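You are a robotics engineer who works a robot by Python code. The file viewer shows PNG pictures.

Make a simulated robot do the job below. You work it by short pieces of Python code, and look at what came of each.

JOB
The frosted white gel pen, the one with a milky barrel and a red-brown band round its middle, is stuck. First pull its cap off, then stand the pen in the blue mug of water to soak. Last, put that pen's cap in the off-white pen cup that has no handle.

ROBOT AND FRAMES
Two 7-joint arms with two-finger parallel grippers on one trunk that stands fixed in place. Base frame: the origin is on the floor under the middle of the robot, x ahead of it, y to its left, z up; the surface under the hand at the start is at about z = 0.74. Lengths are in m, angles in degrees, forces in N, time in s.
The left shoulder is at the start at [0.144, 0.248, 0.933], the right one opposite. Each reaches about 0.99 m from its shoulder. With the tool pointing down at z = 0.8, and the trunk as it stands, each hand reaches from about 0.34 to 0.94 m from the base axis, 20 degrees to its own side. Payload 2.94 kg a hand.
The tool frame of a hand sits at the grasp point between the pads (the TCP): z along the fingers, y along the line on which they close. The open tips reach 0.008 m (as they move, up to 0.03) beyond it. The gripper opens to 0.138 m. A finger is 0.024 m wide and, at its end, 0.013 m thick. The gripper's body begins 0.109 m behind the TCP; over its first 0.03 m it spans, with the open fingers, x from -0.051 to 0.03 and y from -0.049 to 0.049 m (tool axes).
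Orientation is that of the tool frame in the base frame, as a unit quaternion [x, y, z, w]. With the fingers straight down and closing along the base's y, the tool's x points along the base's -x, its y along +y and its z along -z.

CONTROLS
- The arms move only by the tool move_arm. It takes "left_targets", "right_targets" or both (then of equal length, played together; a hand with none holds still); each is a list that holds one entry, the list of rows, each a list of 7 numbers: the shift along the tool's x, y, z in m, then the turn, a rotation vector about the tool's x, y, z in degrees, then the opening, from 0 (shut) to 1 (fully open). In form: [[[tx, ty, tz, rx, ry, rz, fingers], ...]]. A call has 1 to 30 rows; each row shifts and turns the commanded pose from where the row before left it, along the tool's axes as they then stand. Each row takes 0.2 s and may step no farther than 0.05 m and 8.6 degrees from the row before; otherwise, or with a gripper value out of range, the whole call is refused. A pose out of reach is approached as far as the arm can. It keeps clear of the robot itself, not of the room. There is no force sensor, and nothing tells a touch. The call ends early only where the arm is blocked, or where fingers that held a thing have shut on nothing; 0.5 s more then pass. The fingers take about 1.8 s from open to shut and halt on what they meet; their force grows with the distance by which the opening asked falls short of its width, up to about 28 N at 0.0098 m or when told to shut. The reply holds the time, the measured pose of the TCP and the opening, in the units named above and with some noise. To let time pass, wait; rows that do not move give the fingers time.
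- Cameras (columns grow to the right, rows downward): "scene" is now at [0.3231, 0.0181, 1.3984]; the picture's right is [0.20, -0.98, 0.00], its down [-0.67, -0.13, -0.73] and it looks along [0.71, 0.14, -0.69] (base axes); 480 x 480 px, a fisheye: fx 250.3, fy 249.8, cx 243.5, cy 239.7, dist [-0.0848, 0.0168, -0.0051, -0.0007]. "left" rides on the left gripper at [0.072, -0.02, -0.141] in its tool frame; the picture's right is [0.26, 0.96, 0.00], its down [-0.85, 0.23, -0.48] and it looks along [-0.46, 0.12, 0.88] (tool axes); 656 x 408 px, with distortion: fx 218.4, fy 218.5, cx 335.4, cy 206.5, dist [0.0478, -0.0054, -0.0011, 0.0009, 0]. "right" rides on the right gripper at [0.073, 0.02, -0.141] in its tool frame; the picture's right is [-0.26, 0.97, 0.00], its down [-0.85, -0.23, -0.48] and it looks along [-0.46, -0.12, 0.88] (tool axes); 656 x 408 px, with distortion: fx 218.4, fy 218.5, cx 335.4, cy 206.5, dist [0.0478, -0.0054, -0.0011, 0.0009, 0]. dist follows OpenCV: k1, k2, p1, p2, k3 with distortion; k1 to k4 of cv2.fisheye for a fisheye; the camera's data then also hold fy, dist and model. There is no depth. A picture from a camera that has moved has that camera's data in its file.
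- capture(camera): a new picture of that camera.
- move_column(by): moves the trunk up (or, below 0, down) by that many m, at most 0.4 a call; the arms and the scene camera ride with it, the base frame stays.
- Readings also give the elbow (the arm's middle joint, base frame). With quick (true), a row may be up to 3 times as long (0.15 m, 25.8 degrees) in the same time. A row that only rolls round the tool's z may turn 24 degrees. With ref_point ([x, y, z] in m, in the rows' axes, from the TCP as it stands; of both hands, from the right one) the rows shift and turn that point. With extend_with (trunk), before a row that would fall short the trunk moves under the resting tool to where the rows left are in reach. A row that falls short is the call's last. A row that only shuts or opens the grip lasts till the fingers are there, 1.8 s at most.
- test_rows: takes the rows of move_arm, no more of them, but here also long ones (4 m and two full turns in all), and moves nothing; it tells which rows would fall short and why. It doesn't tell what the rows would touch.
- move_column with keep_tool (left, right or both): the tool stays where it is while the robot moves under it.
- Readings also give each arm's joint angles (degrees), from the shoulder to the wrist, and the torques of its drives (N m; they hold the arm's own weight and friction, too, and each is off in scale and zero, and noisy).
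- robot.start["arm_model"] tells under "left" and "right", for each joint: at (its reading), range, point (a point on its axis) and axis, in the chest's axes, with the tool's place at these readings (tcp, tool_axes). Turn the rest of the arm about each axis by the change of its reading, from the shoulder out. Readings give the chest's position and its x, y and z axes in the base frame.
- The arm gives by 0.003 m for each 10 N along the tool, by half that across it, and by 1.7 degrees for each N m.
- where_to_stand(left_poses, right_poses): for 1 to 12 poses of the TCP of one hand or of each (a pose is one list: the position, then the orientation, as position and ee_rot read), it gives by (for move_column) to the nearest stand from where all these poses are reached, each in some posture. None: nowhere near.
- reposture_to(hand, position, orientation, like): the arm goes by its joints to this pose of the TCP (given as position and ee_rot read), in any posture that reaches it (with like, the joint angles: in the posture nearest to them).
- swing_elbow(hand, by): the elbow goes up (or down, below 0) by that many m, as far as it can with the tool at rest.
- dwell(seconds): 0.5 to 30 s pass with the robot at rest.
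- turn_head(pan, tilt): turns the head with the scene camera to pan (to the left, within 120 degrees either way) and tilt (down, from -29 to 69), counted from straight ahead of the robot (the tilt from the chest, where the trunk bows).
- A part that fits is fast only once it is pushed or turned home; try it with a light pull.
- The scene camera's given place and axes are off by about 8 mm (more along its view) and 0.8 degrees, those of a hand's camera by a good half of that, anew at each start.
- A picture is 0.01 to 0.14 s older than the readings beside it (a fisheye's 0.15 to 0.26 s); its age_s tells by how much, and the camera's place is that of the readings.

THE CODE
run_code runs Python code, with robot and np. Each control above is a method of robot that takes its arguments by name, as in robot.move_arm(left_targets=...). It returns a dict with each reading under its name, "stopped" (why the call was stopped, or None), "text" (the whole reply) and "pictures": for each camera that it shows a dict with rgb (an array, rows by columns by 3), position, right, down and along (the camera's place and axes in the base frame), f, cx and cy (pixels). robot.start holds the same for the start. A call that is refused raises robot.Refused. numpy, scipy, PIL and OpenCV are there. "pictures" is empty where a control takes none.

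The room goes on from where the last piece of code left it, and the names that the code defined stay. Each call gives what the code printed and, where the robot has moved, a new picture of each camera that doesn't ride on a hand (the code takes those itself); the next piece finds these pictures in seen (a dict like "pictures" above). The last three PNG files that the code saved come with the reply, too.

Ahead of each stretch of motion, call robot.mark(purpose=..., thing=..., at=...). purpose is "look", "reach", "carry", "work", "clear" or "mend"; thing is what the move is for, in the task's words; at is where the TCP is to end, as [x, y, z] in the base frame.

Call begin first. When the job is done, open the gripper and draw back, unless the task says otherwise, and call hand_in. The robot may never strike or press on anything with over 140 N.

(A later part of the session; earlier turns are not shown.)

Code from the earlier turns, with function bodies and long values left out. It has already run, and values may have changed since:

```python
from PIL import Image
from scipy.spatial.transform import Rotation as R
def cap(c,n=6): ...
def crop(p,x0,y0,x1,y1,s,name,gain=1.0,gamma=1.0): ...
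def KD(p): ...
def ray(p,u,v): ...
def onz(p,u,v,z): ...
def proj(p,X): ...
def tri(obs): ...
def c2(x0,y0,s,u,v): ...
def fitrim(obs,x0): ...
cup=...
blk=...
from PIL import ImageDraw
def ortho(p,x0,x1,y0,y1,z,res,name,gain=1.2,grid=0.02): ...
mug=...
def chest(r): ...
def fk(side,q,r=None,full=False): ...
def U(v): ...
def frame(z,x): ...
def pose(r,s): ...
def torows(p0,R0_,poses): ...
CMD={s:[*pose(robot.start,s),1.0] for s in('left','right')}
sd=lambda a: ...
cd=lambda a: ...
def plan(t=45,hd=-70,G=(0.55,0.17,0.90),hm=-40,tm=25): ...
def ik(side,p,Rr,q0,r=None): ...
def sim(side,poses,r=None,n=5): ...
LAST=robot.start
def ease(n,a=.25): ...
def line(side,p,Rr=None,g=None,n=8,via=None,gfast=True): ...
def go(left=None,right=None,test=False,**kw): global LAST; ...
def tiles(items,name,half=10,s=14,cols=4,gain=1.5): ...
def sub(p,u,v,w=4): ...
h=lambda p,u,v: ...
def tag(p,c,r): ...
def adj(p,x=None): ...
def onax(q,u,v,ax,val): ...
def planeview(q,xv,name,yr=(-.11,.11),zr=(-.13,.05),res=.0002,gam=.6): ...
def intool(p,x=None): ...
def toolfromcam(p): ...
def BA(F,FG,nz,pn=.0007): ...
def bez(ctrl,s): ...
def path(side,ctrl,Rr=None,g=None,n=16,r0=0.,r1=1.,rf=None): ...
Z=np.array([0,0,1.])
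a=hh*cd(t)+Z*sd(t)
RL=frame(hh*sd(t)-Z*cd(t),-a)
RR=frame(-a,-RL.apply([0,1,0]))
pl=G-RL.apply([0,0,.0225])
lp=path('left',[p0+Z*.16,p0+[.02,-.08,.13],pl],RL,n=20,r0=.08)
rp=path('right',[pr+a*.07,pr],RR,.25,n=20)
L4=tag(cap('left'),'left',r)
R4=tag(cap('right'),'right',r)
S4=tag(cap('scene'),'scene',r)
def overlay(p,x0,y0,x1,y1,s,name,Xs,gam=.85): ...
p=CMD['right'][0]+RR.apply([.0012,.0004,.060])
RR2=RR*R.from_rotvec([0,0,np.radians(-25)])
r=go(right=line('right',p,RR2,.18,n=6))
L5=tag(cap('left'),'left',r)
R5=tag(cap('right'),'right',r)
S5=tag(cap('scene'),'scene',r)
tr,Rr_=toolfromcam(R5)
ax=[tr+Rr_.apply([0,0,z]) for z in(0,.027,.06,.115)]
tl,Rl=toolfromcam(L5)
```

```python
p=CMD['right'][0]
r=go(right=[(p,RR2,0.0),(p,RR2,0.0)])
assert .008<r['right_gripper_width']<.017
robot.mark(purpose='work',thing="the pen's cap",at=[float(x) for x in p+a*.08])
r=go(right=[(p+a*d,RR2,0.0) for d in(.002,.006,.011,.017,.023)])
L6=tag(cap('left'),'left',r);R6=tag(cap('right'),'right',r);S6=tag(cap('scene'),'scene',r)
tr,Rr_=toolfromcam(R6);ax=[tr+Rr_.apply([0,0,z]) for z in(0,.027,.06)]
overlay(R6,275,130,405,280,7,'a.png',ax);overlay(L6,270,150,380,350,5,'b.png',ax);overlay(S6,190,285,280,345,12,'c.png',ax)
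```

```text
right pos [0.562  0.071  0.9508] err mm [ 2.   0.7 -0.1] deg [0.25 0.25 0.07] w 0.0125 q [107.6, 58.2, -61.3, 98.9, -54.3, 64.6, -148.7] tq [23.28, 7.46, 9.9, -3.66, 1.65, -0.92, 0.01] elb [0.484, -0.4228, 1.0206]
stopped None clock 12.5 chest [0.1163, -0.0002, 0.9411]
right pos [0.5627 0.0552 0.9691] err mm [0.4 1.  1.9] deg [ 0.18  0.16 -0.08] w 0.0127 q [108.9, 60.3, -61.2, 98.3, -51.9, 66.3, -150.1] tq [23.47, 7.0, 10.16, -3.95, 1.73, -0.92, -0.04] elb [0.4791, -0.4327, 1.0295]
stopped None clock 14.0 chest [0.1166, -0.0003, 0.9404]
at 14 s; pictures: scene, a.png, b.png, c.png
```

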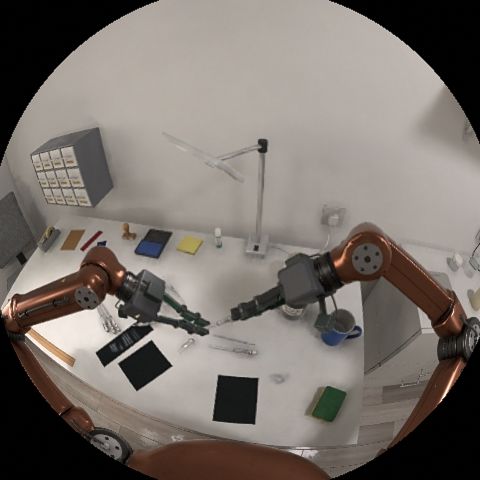

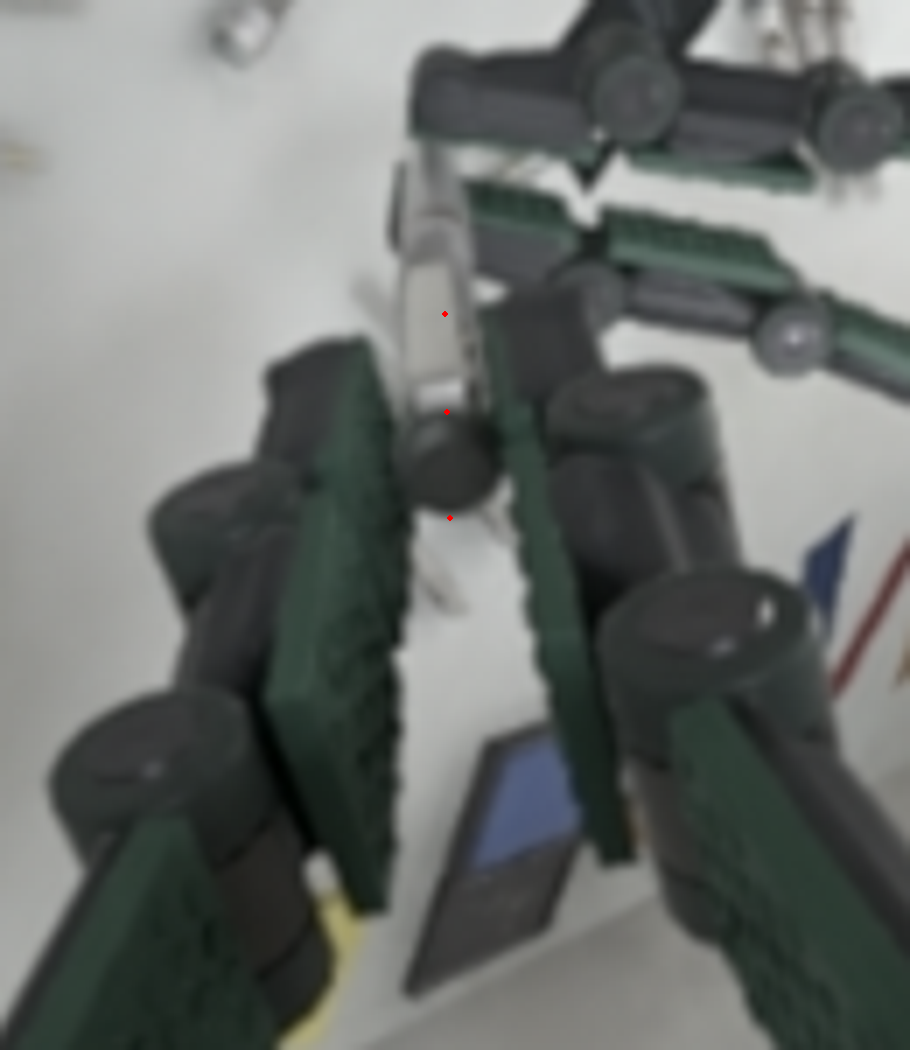

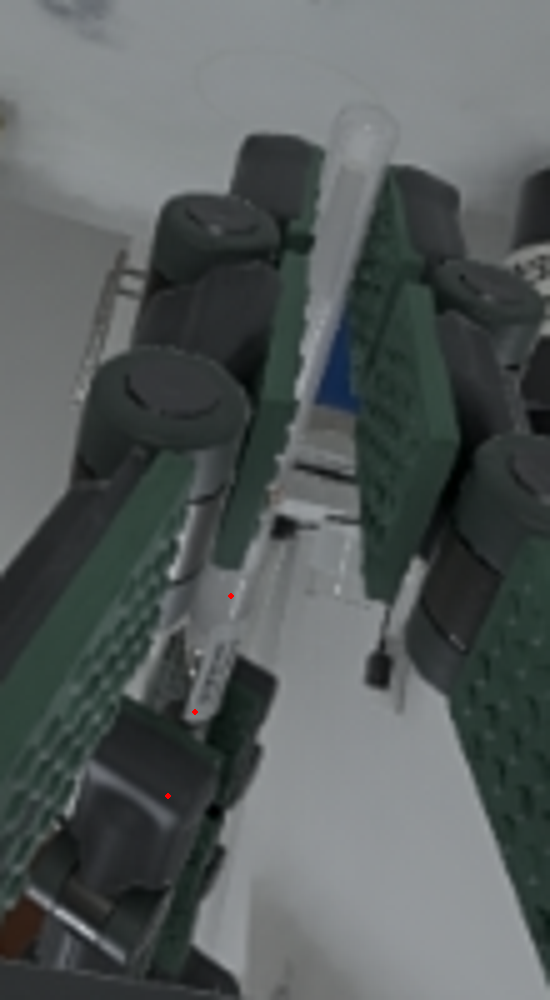

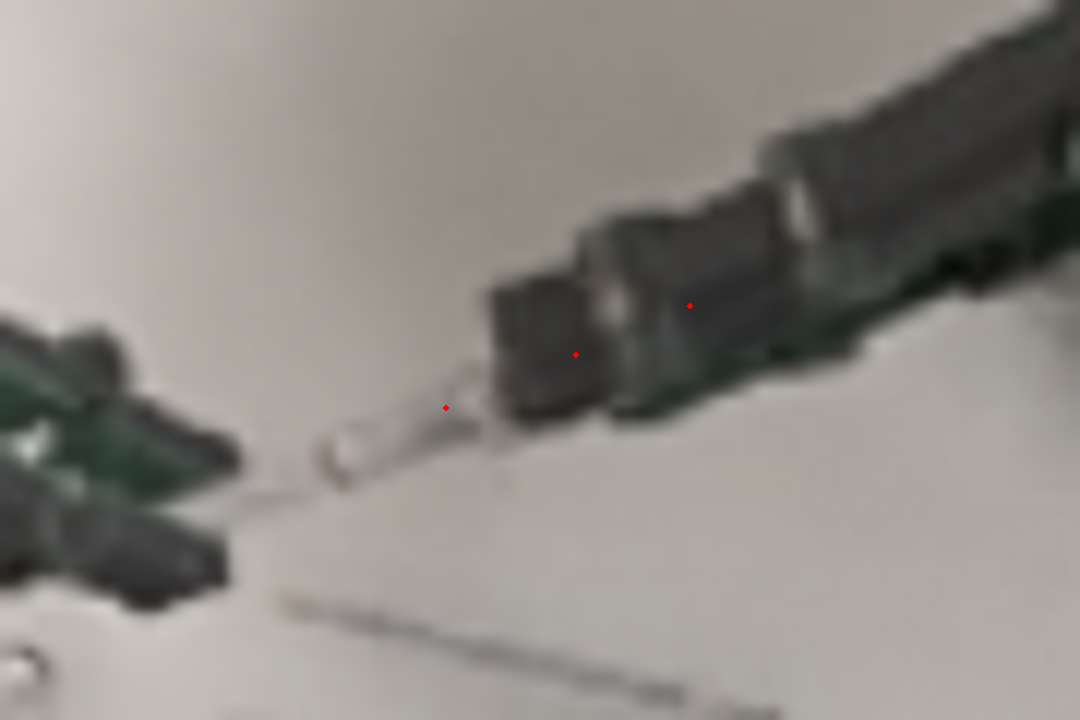

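```python
print(onax(intool(R5),*c2(275,130,7,451,506),0,.001),onax(intool(R6),*c2(275,130,7,449,462),0,.001))
ims=[]
for Lx in(L4,L5,L6):
    crop(Lx,285,235,345,315,7,'t.png',1.25,1);ims.append(np.array(Image.open('t.png')))
Image.fromarray(np.hstack(ims)).save('a.png')
ims=[]
for Lx in(R5,R6):
    crop(Lx,315,140,365,220,12,'t.png',1.1,.9);ims.append(np.array(Image.open('t.png')))
Image.fromarray(np.hstack(ims)).save('b.png')
import os;os.remove('t.png')
print(LAST['text'])
```

```text
[0.001  0.0005 0.0004] [0.001  0.0004 0.0109]
clock: 14.0
left_position: [0.5474, 0.1664, 0.8847]
left_ee_rot: [0.604, 0.699, -0.251, 0.288]
left_gripper_width: 0.0105
left_joint angles: [76.0, 99.5, -32.6, 132.7, 133.4, -56.5, -27.5]
left_joint torques: [12.45, 10.33, 10.04, -3.9, -0.7, 0.82, 0.08]
left_elbow: [0.266, 0.5946, 1.0309]
right_position: [0.5627, 0.0552, 0.9691]
right_ee_rot: [-0.261, 0.885, 0.38, 0.056]
right_gripper_width: 0.0127
right_joint angles: [108.9, 60.3, -61.2, 98.3, -51.9, 66.3, -150.1]
right_joint torques: [23.47, 7.0, 10.16, -3.95, 1.73, -0.92, -0.04]
right_elbow: [0.4791, -0.4327, 1.0295]
right joints allow a turn about the tool's z of: [360.0, -30.0]
trunk travel left (down, up): [-0.111, 0.623]
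chest position: [0.1166, -0.0003, 0.9404]
chest axes: [[0.9465, 0.0, -0.3228], [0.0, 1.0, -0.0001], [0.3228, 0.0001, 0.9465]]
head pan, tilt: [11.4, 43.2]
at 14 s; pictures: a.png, b.png
```

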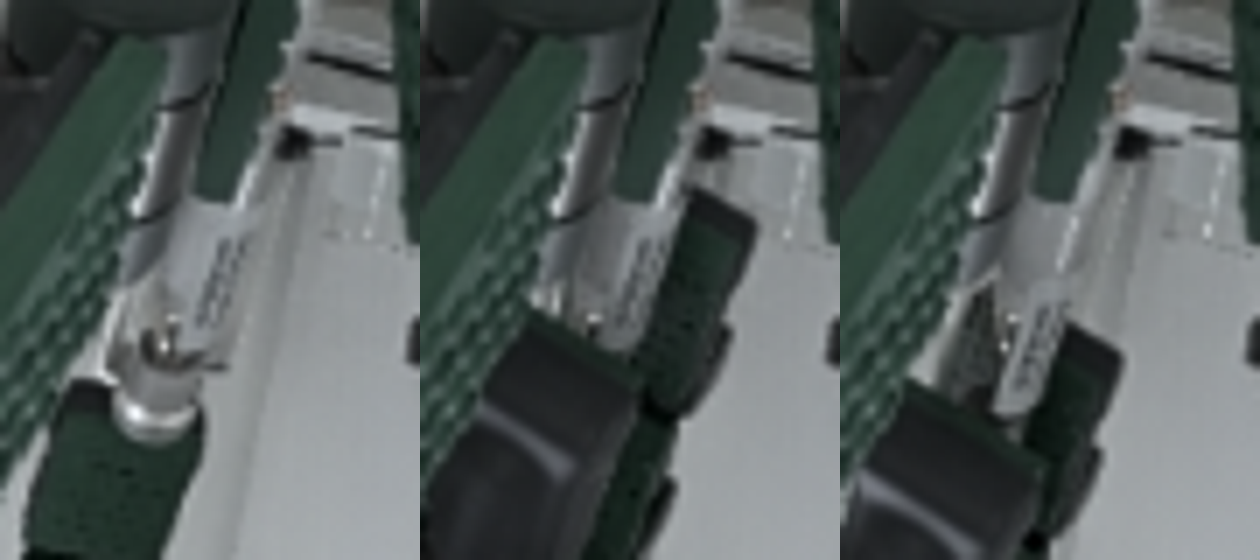

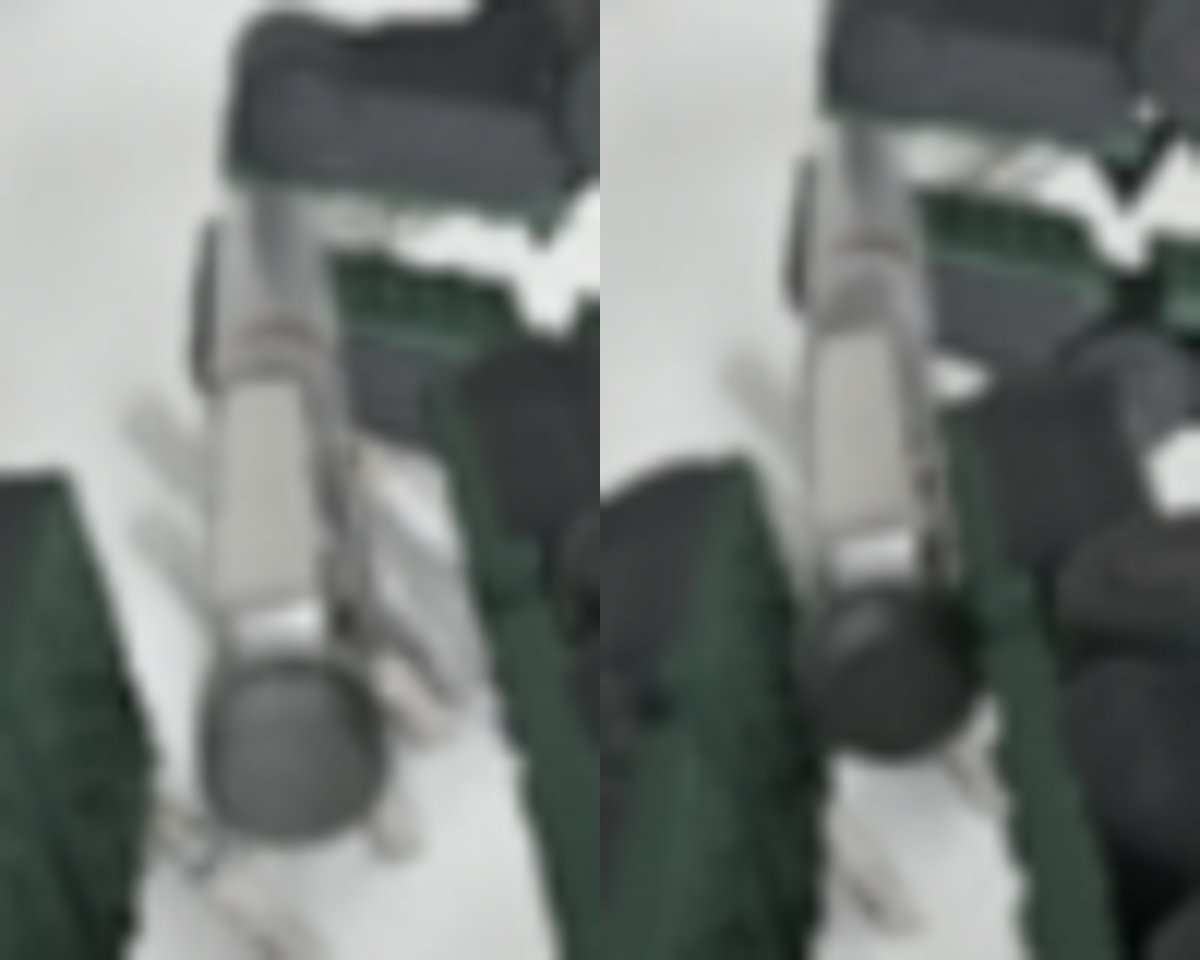

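```python
p=CMD['right'][0]
r=go(right=[(p+a*d,RR2,0.0) for d in(.005,.011,.018)])
L7=tag(cap('left'),'left',r);R7=tag(cap('right'),'right',r)
def side(ps,box,s,name,gain=1.1,gam=.9):
    ims=[]
    for q in ps:
        crop(q,*box,s,'/tmp/t.png',gain,gam);ims.append(np.array(Image.open('/tmp/t.png')))
    os.remove('/tmp/t.png');Image.fromarray(np.hstack(ims)).save(name)
side([L6,L7],(275,235,345,335),7,'a.png');side([R6,R7],(315,140,365,220),12,'b.png')
```

```text
right pos [0.564  0.0434 0.9801] err mm [-0.   1.8  0.2] deg [ 0.07  0.03 -0.16] w 0.0122 q [109.0, 61.7, -60.1, 97.9, -50.8, 68.0, -150.7] tq [23.96, 7.18, 10.3, -3.35, 1.84, -0.76, 0.1] elb [0.4709, -0.4403, 1.0357]
stopped None clock 15.7 chest [0.1166, -0.0002, 0.9404]
at 16 s; pictures: scene, a.png, b.png
```

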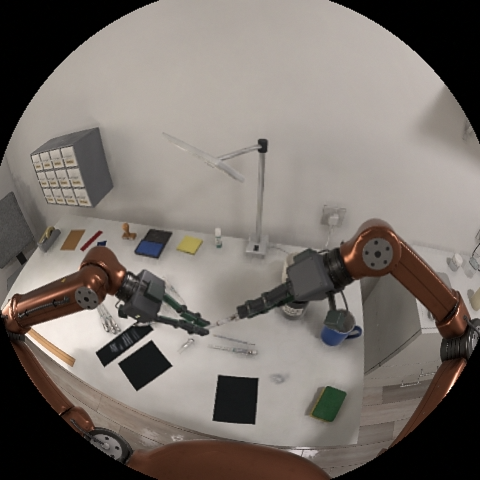

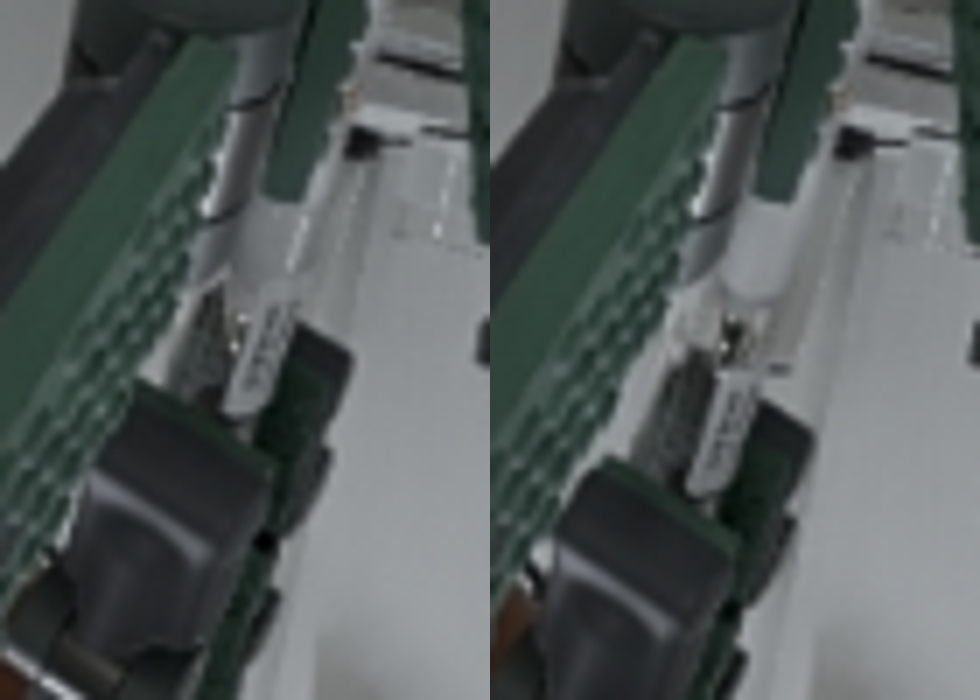

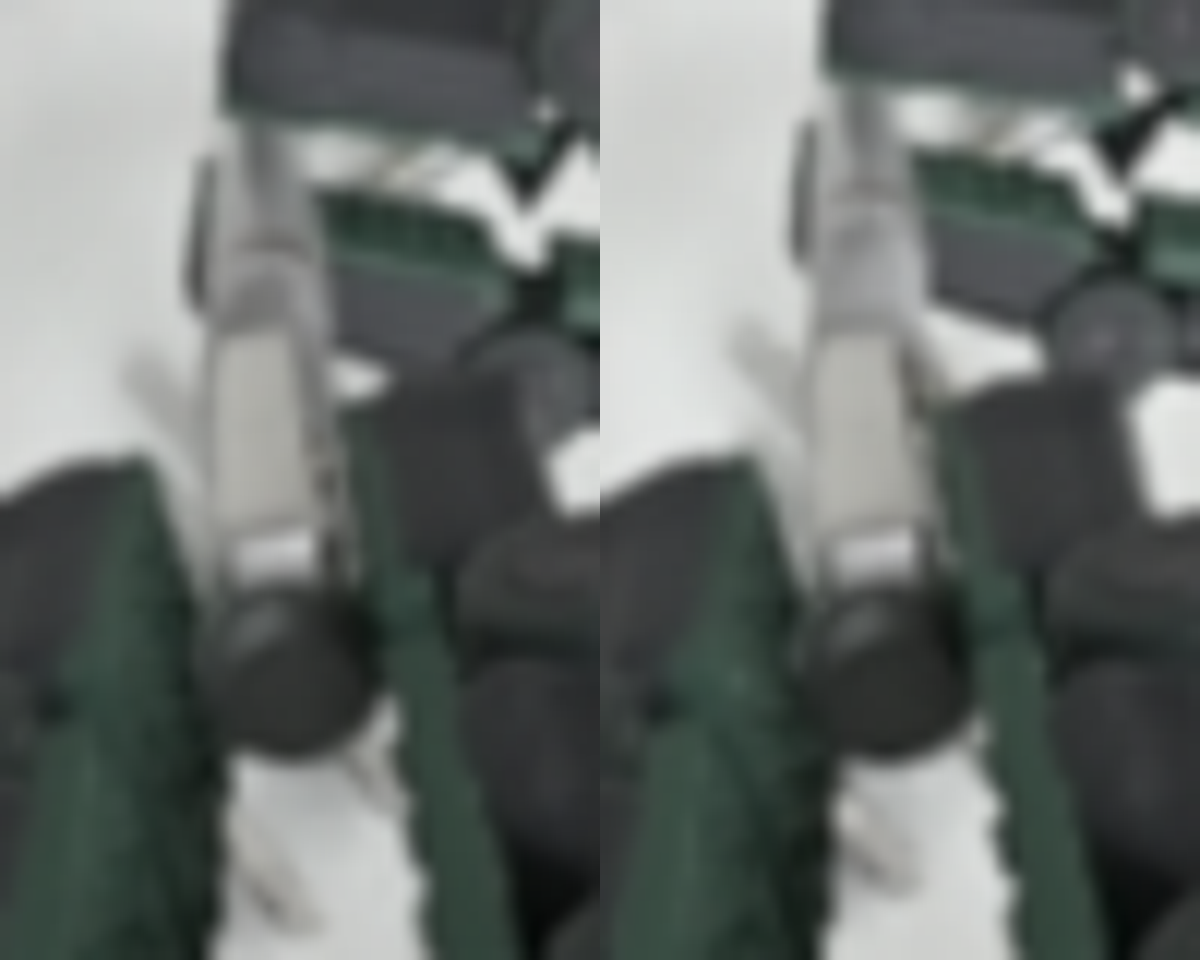

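```python
p=CMD['right'][0]
r=go(right=[(p+a*d,RR2,0.0) for d in(.009,.022,.036,.048)])
L8=tag(cap('left'),'left',r);R8=tag(cap('right'),'right',r);S8=tag(cap('scene'),'scene',r)
aa=lambda o:[(adj(p),u,v) for p,u,v in o]
mug2=mug+[(R4,u/2-.25,v/2-.25) for u,v in[(2,645),(80,638),(140,656),(164,695),(145,745),(100,785)]]
cup2=cup+[(L4,*c2(200,110,4.5,*q)) for q in[]]
MUG=fitrim(aa(mug2),[.64,-.18,.83,.04]);CUP=fitrim(aa(cup2),[.83,-.05,.83,.04]);BLK=fitrim(aa(blk),[.72,-.05,.83,.04]);print(MUG,CUP,BLK)
def ring(c,z=None,n=16): return [[c[0]+c[3]*np.cos(t),c[1]+c[3]*np.sin(t),z or c[2]] for t in np.linspace(0,2*np.pi,n,endpoint=False)]
tl,Rl=toolfromcam(L8)
rings=ring(MUG[0])+ring(CUP[0])+ring(BLK[0])+ring(MUG[0],.739)
overlay(L8,200,110,480,380,4,'a.png',rings+[tl+Rl.apply([-.108,0,.0222])]);overlay(R8,0,0,656,408,2,'b.png',rings);overlay(S8,190,220,380,370,6,'c.png',rings+[tl+Rl.apply([-.108,0,.0222])])
```

```text
right pos [0.5681 0.0083 1.0148] err mm [-0.6  0.3  1. ] deg [ 0.14  0.16 -0.11] w 0.0122 q [109.8, 64.7, -57.4, 95.1, -47.7, 73.7, -152.6] tq [22.03, 6.1, 9.49, -4.45, 1.58, -0.97, -0.05] elb [0.4587, -0.4564, 1.0438]
stopped None clock 17.6 chest [0.1166, -0.0003, 0.9404]
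(array([ 0.6472, -0.1939,  0.8266,  0.0398]), np.float64(0.0018010775758104877)) (array([ 0.8336, -0.054 ,  0.8326,  0.0385]), np.float64(0.0020202657262400753)) (array([ 0.7197, -0.0619,  0.8311,  0.0387]), np.float64(0.0027178376883275346))
at 18 s; pictures: scene, a.png, b.png, c.png
```

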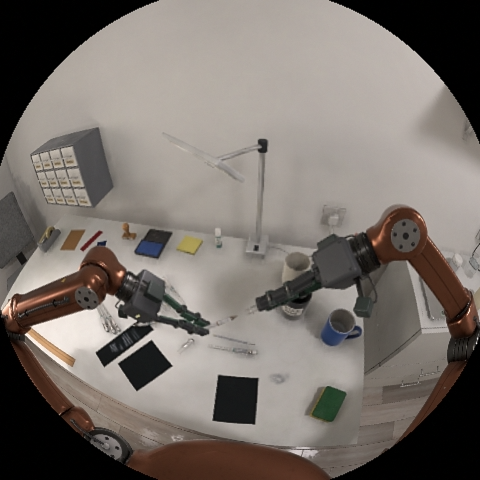

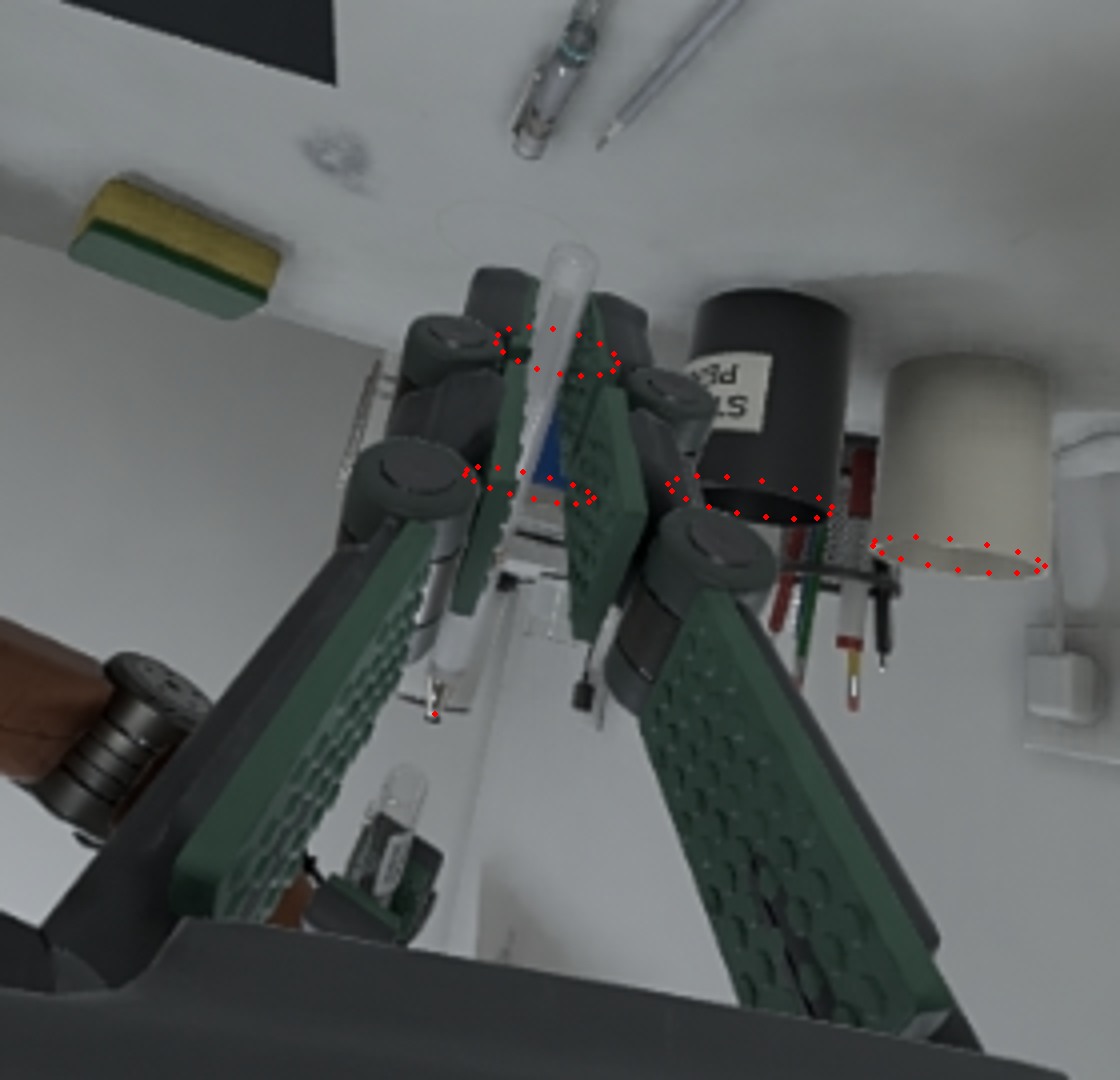

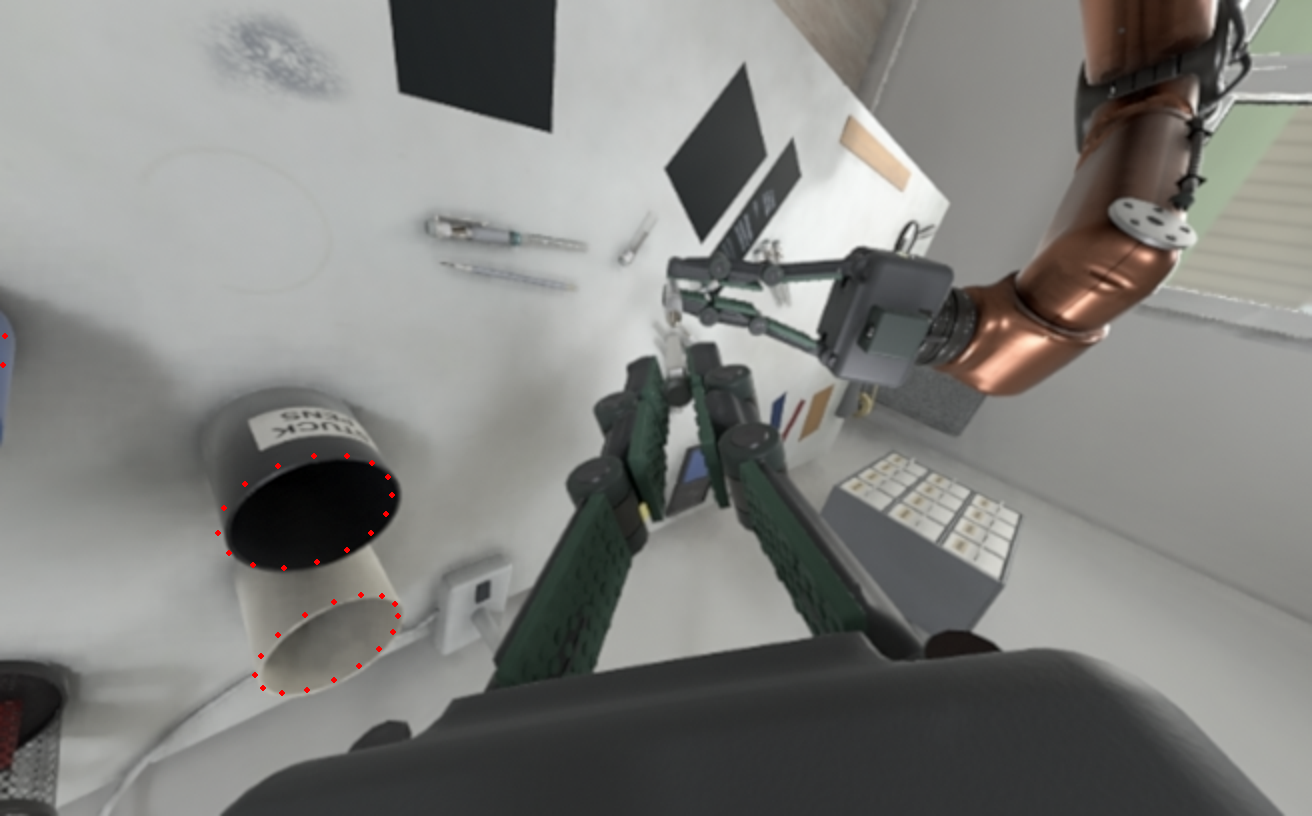

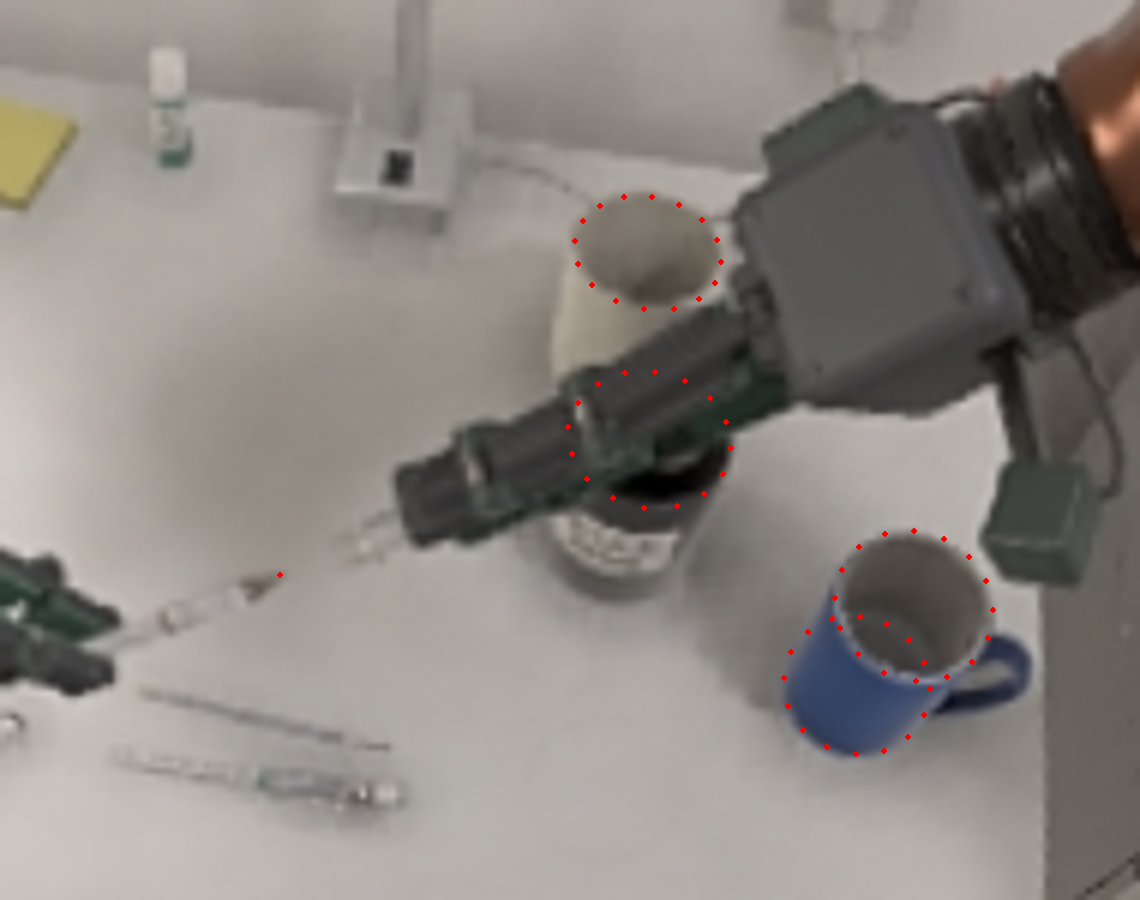

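```python
TIP=np.array([-.109,0,.0222]);MC=np.array([.647,-.194,0]);CC=np.array([.835,-.052,.833])
hm=-45;tm=20;h2=np.array([cd(hm),sd(hm),0]);RM=frame(h2*cd(tm)-Z*sd(tm),Z)
pm_up=MC-h2*.003+Z*.85-RM.apply(TIP);pm_dn=pm_up-Z*.099
RC=frame([.22,.10,-1],[-1,-.15,0]);zc=RC.apply([0,0,1]);pc_up=CC-zc*.15
rv=(RL.inv()*RM).as_rotvec();print('angle',np.degrees(np.linalg.norm(rv)),'mid x',(RL*R.from_rotvec(rv/2)).apply([1,0,0]))
pL=CMD['left'][0];pR=CMD['right'][0]
lp=path('left',[pL+[0,-.05,.07],pm_up+[-.08,.09,.02],pm_up],RM,n=27)
rp=path('right',[pR+[.06,-.06,.02],pc_up-zc*.05,pc_up],RC,n=14);rp+= [rp[-1]]*(27-14)
go(lp,rp,test=True)
def cloud(s,q):
    p,Rm,J=fk(s,q,LAST,True);pts=[]
    for A,B,rad in((J[1],J[3],.06),(J[3],J[5],.055),(J[5],p-Rm[:,2]*.15,.06)):
        pts+=[[*(A+(B-A)*t),rad] for t in np.linspace(0,1,10)]
    for l,rad in[([.08,.02*(1 if s=='right' else -1),-.155],.035),([0,0,-.07],.04),([0,0,-.02],.03),([0,0,.015],.02)]+([(TIP,.005),(TIP*[.5,1,1],.006)] if s=='left' else [([0,0,.07],.007)]): pts.append([*(p+Rm@np.array(l)),rad])
    return np.array(pts),J
def check(lp,rp):
    ql=np.array(LAST['left_joint angles']);qr=np.array(LAST['right_joint angles'])
    for i,(l,r_) in enumerate(zip(lp,rp)):
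        ql,e1=ik('left',l[0],l[1],ql,LAST);qr,e2=ik('right',r_[0],r_[1],qr,LAST)
        A,JA=cloud('left',ql);B,JB=cloud('right',qr);D=np.linalg.norm(A[:,None,:3]-B[None,:,:3],axis=2)-A[:,None,3]-B[None,:,3]
        if i%2==0: print(i,'clear',D.min().round(3),[int(k) for k in np.unravel_index(D.argmin(),D.shape)],'tip',(l[0]+l[1].apply(TIP)).round(3),'lowL',(A[:,2]-A[:,3]).min().round(3),'Lwr',JA[5].round(2),'Lel',JA[3].round(2),'Rwr',JB[5].round(2),ql.round(),qr[-1].round())
check(lp,rp)
```

```text
angle 160.36765143281997 mid x [0.8077 0.568  0.158 ]
left 27 max step 0.0202 7.92
right 27 max step 0.0253 4.46
every row is in reach
0 clear 0.013 [34, 34] tip [0.56  0.073 0.948] lowL 0.856 Lwr [0.52 0.34 1.07] Lel [0.27 0.59 1.03] Rwr [ 0.6  -0.17  1.2 ] [ 75.  99. -31. 133. 133. -57. -28.] -152.0
2 clear 0.037 [34, 34] tip [0.552 0.063 0.955] lowL 0.865 Lwr [0.52 0.33 1.08] Lel [0.28 0.59 1.02] Rwr [ 0.61 -0.18  1.22] [ 75.  97. -28. 133. 129. -59. -27.] -151.0
4 clear 0.096 [34, 34] tip [0.538 0.041 0.963] lowL 0.879 Lwr [0.51 0.3  1.1 ] Lel [0.31 0.58 1.01] Rwr [ 0.63 -0.18  1.24] [ 78.  92. -26. 135. 122. -63. -25.] -150.0
6 clear 0.155 [34, 33] tip [0.521 0.007 0.966] lowL 0.885 Lwr [0.5  0.26 1.13] Lel [0.35 0.56 1.  ] Rwr [ 0.66 -0.16  1.25] [ 84.  84. -27. 137. 113. -69. -25.] -151.0
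8 clear 0.182 [33, 34] tip [ 0.506 -0.027  0.96 ] lowL 0.887 Lwr [0.48 0.21 1.14] Lel [0.4  0.53 1.  ] Rwr [ 0.7  -0.14  1.26] [ 91.  76. -31. 139. 102. -74. -28.] -153.0
10 clear 0.17 [31, 30] tip [ 0.498 -0.058  0.947] lowL 0.89 Lwr [0.47 0.16 1.15] Lel [0.44 0.49 1.  ] Rwr [ 0.73 -0.11  1.25] [ 97.  68. -36. 140.  92. -78. -33.] -155.0
12 clear 0.135 [31, 30] tip [ 0.497 -0.085  0.93 ] lowL 0.891 Lwr [0.45 0.12 1.14] Lel [0.47 0.45 1.01] Rwr [ 0.75 -0.09  1.23] [102.  62. -42. 141.  81. -81. -40.] -154.0
14 clear 0.113 [31, 30] tip [ 0.506 -0.109  0.912] lowL 0.893 Lwr [0.44 0.08 1.13] Lel [0.49 0.42 1.01] Rwr [ 0.75 -0.09  1.23] [106.  56. -49. 140.  70. -82. -49.] -154.0
16 clear 0.095 [30, 30] tip [ 0.523 -0.13   0.893] lowL 0.888 Lwr [0.44 0.05 1.12] Lel [0.5  0.38 1.02] Rwr [ 0.75 -0.09  1.23] [108.  51. -56. 138.  60. -81. -59.] -154.0
18 clear 0.065 [30, 30] tip [ 0.549 -0.15   0.877] lowL 0.872 Lwr [0.44 0.02 1.1 ] Lel [0.51 0.36 1.02] Rwr [ 0.75 -0.09  1.23] [110.  47. -62. 135.  49. -78. -70.] -154.0
20 clear 0.048 [30, 30] tip [ 0.584 -0.168  0.863] lowL 0.858 Lwr [ 0.45 -0.01  1.08] Lel [0.52 0.34 1.01] Rwr [ 0.75 -0.09  1.23] [111.  44. -68. 131.  39. -72. -81.] -154.0
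22 clear 0.042 [30, 30] tip [ 0.616 -0.182  0.855] lowL 0.85 Lwr [ 0.47 -0.02  1.06] Lel [0.52 0.33 1.01] Rwr [ 0.75 -0.09  1.23] [111.  42. -72. 127.  33. -67. -90.] -154.0
24 clear 0.041 [30, 30] tip [ 0.637 -0.189  0.851] lowL 0.846 Lwr [ 0.48 -0.03  1.05] Lel [0.53 0.32 1.01] Rwr [ 0.75 -0.09  1.23] [111.  42. -75. 124.  29. -63. -95.] -154.0
26 clear 0.039 [30, 15] tip [ 0.645 -0.192  0.85 ] lowL 0.845 Lwr [ 0.49 -0.03  1.05] Lel [0.53 0.32 1.01] Rwr [ 0.75 -0.09  1.23] [111.  41. -75. 123.  28. -61. -97.] -154.0
at 18 s; pictures: scene
```

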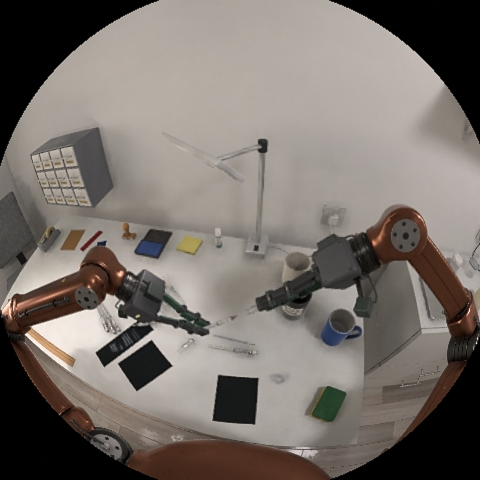

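```python
hm=-38;tm=18;h2=np.array([cd(hm),sd(hm),0]);RM=frame(h2*cd(tm)-Z*sd(tm),Z)
pm_up=MC-h2*.001+Z*.85-RM.apply(TIP);pm_dn=pm_up-Z*.099
RC=frame([.15,.08,-1],[-1,0,0]);zc=RC.apply([0,0,1]);pc_up=CC-zc*.185
lp=path('left',[pL+[0,-.05,.07],pm_up+[-.08,.09,.02],pm_up],RM,n=27)
rp=path('right',[pR+[.06,-.06,.02],pc_up-zc*.03+[-.03,0,0],pc_up],RC,n=14);rp+= [rp[-1]]*(27-14)
go(lp,rp,test=True);check(lp,rp)
```

```text
left 27 max step 0.0201 7.77
right 27 max step 0.0248 4.89
every row is in reach
0 clear 0.013 [34, 34] tip [0.56  0.073 0.948] lowL 0.856 Lwr [0.52 0.34 1.07] Lel [0.27 0.59 1.03] Rwr [ 0.6  -0.17  1.2 ] [ 75.  99. -31. 133. 133. -57. -28.] -152.0
2 clear 0.036 [34, 34] tip [0.553 0.062 0.954] lowL 0.865 Lwr [0.52 0.33 1.08] Lel [0.28 0.59 1.02] Rwr [ 0.61 -0.18  1.22] [ 75.  97. -28. 133. 129. -59. -26.] -149.0
4 clear 0.092 [34, 34] tip [0.54  0.04  0.962] lowL 0.879 Lwr [0.51 0.3  1.11] Lel [0.31 0.58 1.01] Rwr [ 0.63 -0.17  1.24] [ 79.  91. -26. 135. 122. -64. -24.] -147.0
6 clear 0.152 [34, 33] tip [0.523 0.006 0.964] lowL 0.885 Lwr [0.5  0.26 1.13] Lel [0.36 0.56 1.  ] Rwr [ 0.66 -0.16  1.26] [ 86.  83. -28. 137. 112. -70. -23.] -146.0
8 clear 0.179 [33, 34] tip [ 0.509 -0.029  0.958] lowL 0.888 Lwr [0.48 0.2  1.15] Lel [0.41 0.52 1.  ] Rwr [ 0.7  -0.14  1.28] [ 93.  75. -32. 139. 101. -77. -25.] -148.0
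10 clear 0.174 [29, 30] tip [ 0.502 -0.061  0.945] lowL 0.89 Lwr [0.46 0.15 1.15] Lel [0.45 0.48 1.01] Rwr [ 0.74 -0.11  1.28] [100.  67. -38. 140.  91. -81. -29.] -151.0
12 clear 0.159 [29, 30] tip [ 0.502 -0.088  0.928] lowL 0.892 Lwr [0.44 0.11 1.15] Lel [0.47 0.44 1.02] Rwr [ 0.77 -0.09  1.27] [105.  60. -44. 140.  81. -85. -35.] -154.0
14 clear 0.145 [29, 13] tip [ 0.511 -0.112  0.91 ] lowL 0.894 Lwr [0.43 0.07 1.14] Lel [0.49 0.4  1.03] Rwr [ 0.77 -0.09  1.27] [109.  54. -52. 140.  70. -86. -43.] -154.0
16 clear 0.116 [29, 12] tip [ 0.528 -0.134  0.892] lowL 0.887 Lwr [0.42 0.03 1.12] Lel [0.51 0.37 1.03] Rwr [ 0.77 -0.09  1.27] [112.  49. -59. 138.  59. -86. -52.] -154.0
18 clear 0.092 [29, 12] tip [ 0.554 -0.153  0.876] lowL 0.871 Lwr [ 0.43 -0.    1.1 ] Lel [0.52 0.34 1.04] Rwr [ 0.77 -0.09  1.27] [114.  45. -66. 135.  48. -84. -63.] -154.0
20 clear 0.071 [30, 13] tip [ 0.587 -0.171  0.863] lowL 0.858 Lwr [ 0.43 -0.03  1.08] Lel [0.52 0.32 1.03] Rwr [ 0.77 -0.09  1.27] [115.  42. -72. 131.  37. -79. -73.] -154.0
22 clear 0.048 [30, 13] tip [ 0.618 -0.184  0.855] lowL 0.85 Lwr [ 0.45 -0.04  1.06] Lel [0.53 0.3  1.03] Rwr [ 0.77 -0.09  1.27] [115.  40. -77. 127.  29. -74. -81.] -154.0
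24 clear 0.039 [30, 13] tip [ 0.639 -0.191  0.851] lowL 0.846 Lwr [ 0.46 -0.05  1.04] Lel [0.53 0.3  1.02] Rwr [ 0.77 -0.09  1.27] [115.  39. -79. 124.  25. -70. -86.] -154.0
26 clear 0.036 [30, 13] tip [ 0.646 -0.193  0.85 ] lowL 0.845 Lwr [ 0.46 -0.05  1.04] Lel [0.53 0.3  1.02] Rwr [ 0.77 -0.09  1.27] [114.  39. -79. 124.  23. -69. -88.] -154.0
at 18 s; pictures: scene
```

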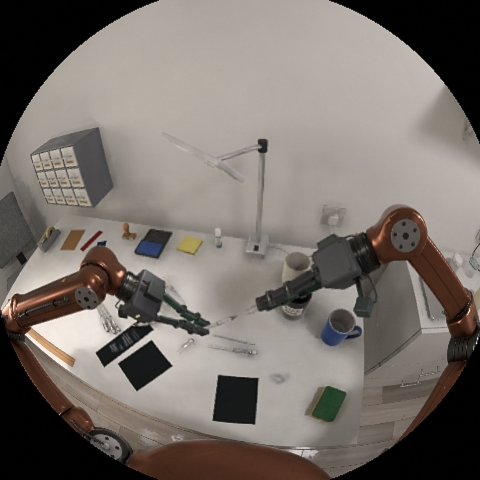

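```python
robot.mark(purpose='carry',thing='frosted white gel pen',at=[float(x) for x in pm_dn])
r=go(lp,rp)
L9=tag(cap('left'),'left',r);R9=tag(cap('right'),'right',r);S9=tag(cap('scene'),'scene',r)
tl,Rl=toolfromcam(L9);tip=tl+Rl.apply(TIP);print(tip)
overlay(L9,0,0,656,408,2,'a.png',rings+[tip]);overlay(R9,0,0,656,408,2,'b.png',rings+[tip]);overlay(S9,150,80,450,400,3.5,'c.png',rings+[tip])
```

```text
left pos [ 0.6559 -0.1988  0.9595] err mm [-0.2  2.3 -1. ] deg [-0.04 -0.07 -0.12] w 0.0105 q [116.4, 39.7, -81.6, 123.6, 23.2, -67.9, -85.9] tq [20.23, 6.5, 12.09, -2.0, -1.52, -0.25, 0.05] elb [0.5272, 0.3006, 1.0306]
right pos [ 0.807  -0.0656  1.0159] err mm [-0.6  1.   0.5] deg [ 0.15 -0.22 -0.12] w 0.0122 q [133.1, 36.1, -83.2, 29.9, -73.4, 102.3, -154.4] tq [29.57, 8.84, 4.26, -4.14, 1.06, -0.37, 0.01] elb [0.5003, -0.2496, 1.1327]
stopped None clock 23.7 chest [0.1164, -0.0004, 0.9409]
[ 0.6463 -0.1938  0.8497]
at 24 s; pictures: scene, a.png, b.png, c.png
```

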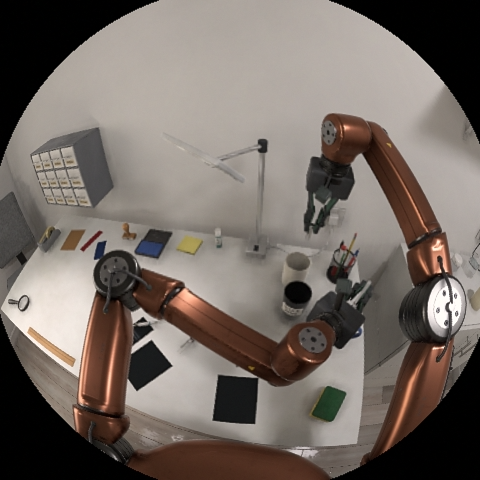

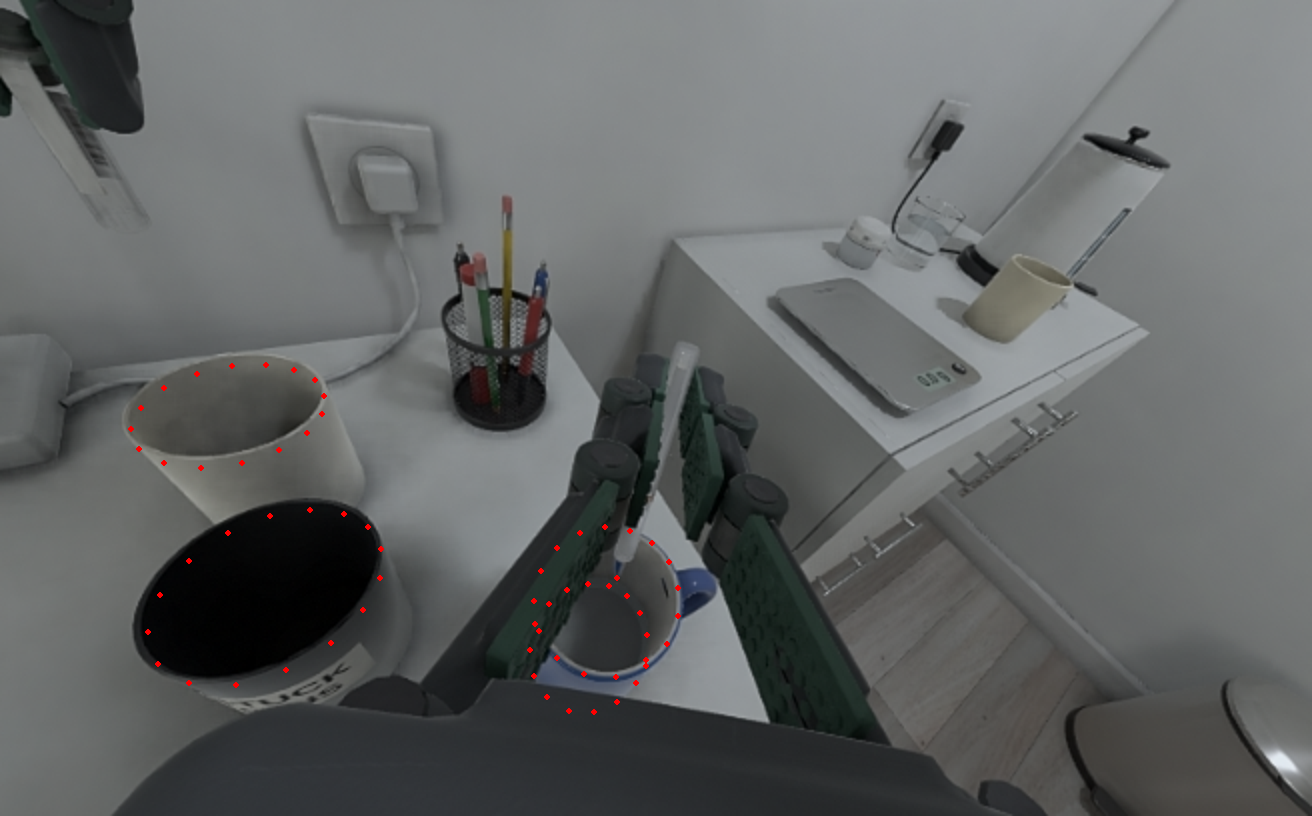

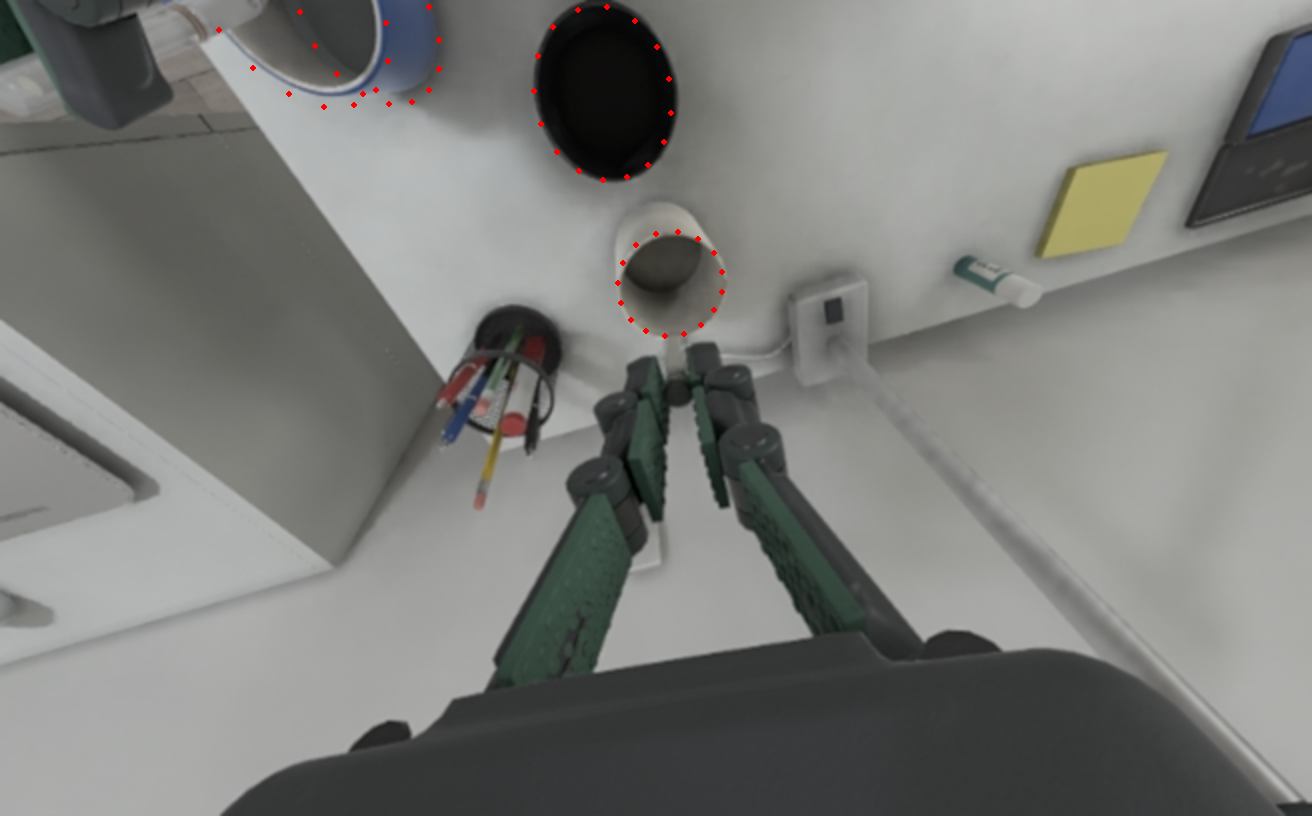

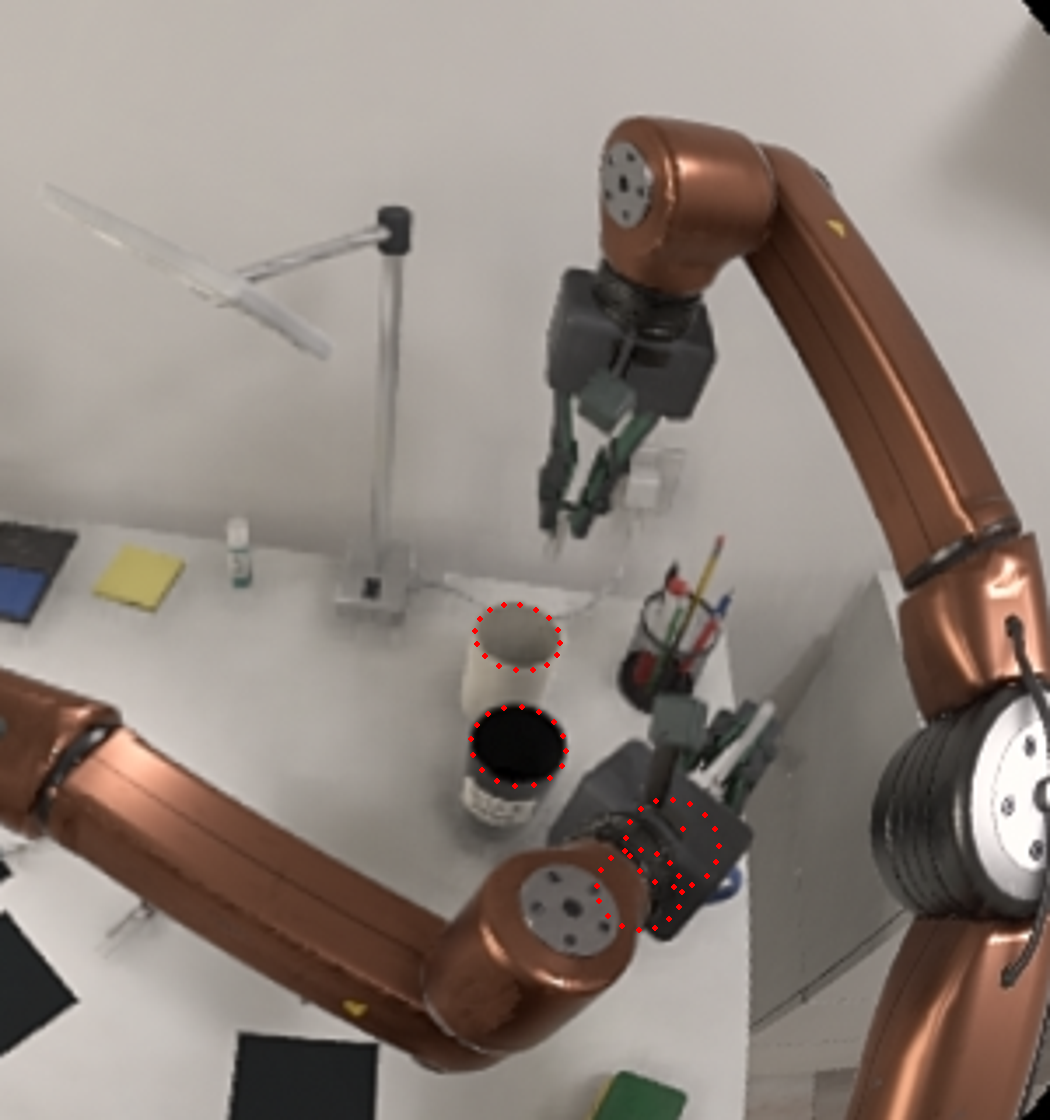

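```python
pm_dn=pm_up+[-.002,0,-.0995]
lp=line('left',pm_dn,n=9)
go(lp,test=True)
r=go(lp)
L10=tag(cap('left'),'left',r);R10=tag(cap('right'),'right',r);S10=tag(cap('scene'),'scene',r)
tl,Rl=toolfromcam(L10);tip=tl+Rl.apply(TIP);print(tip)
overlay(L10,220,130,440,360,4.5,'a.png',[tip],.7);overlay(R10,0,0,260,130,5,'b.png',[tip]);overlay(S10,260,260,400,400,6,'c.png',[tip])
```

```text
left 9 max step 0.0147 0.0
every row is in reach
left pos [ 0.6533 -0.2004  0.8601] err mm [-0.8  0.7 -0.9] deg [-0.13 -0.04 -0.18] w 0.0105 q [107.5, 36.1, -88.7, 122.6, 8.7, -68.7, -81.3] tq [21.9, 6.77, 11.52, 0.23, -1.63, -0.32, 0.0] elb [0.5358, 0.2938, 0.9656]
stopped None clock 26.3 chest [0.1168, -0.0004, 0.9401]
[ 0.642  -0.1939  0.7496]
at 26 s; pictures: scene, a.png, b.png, c.png
```

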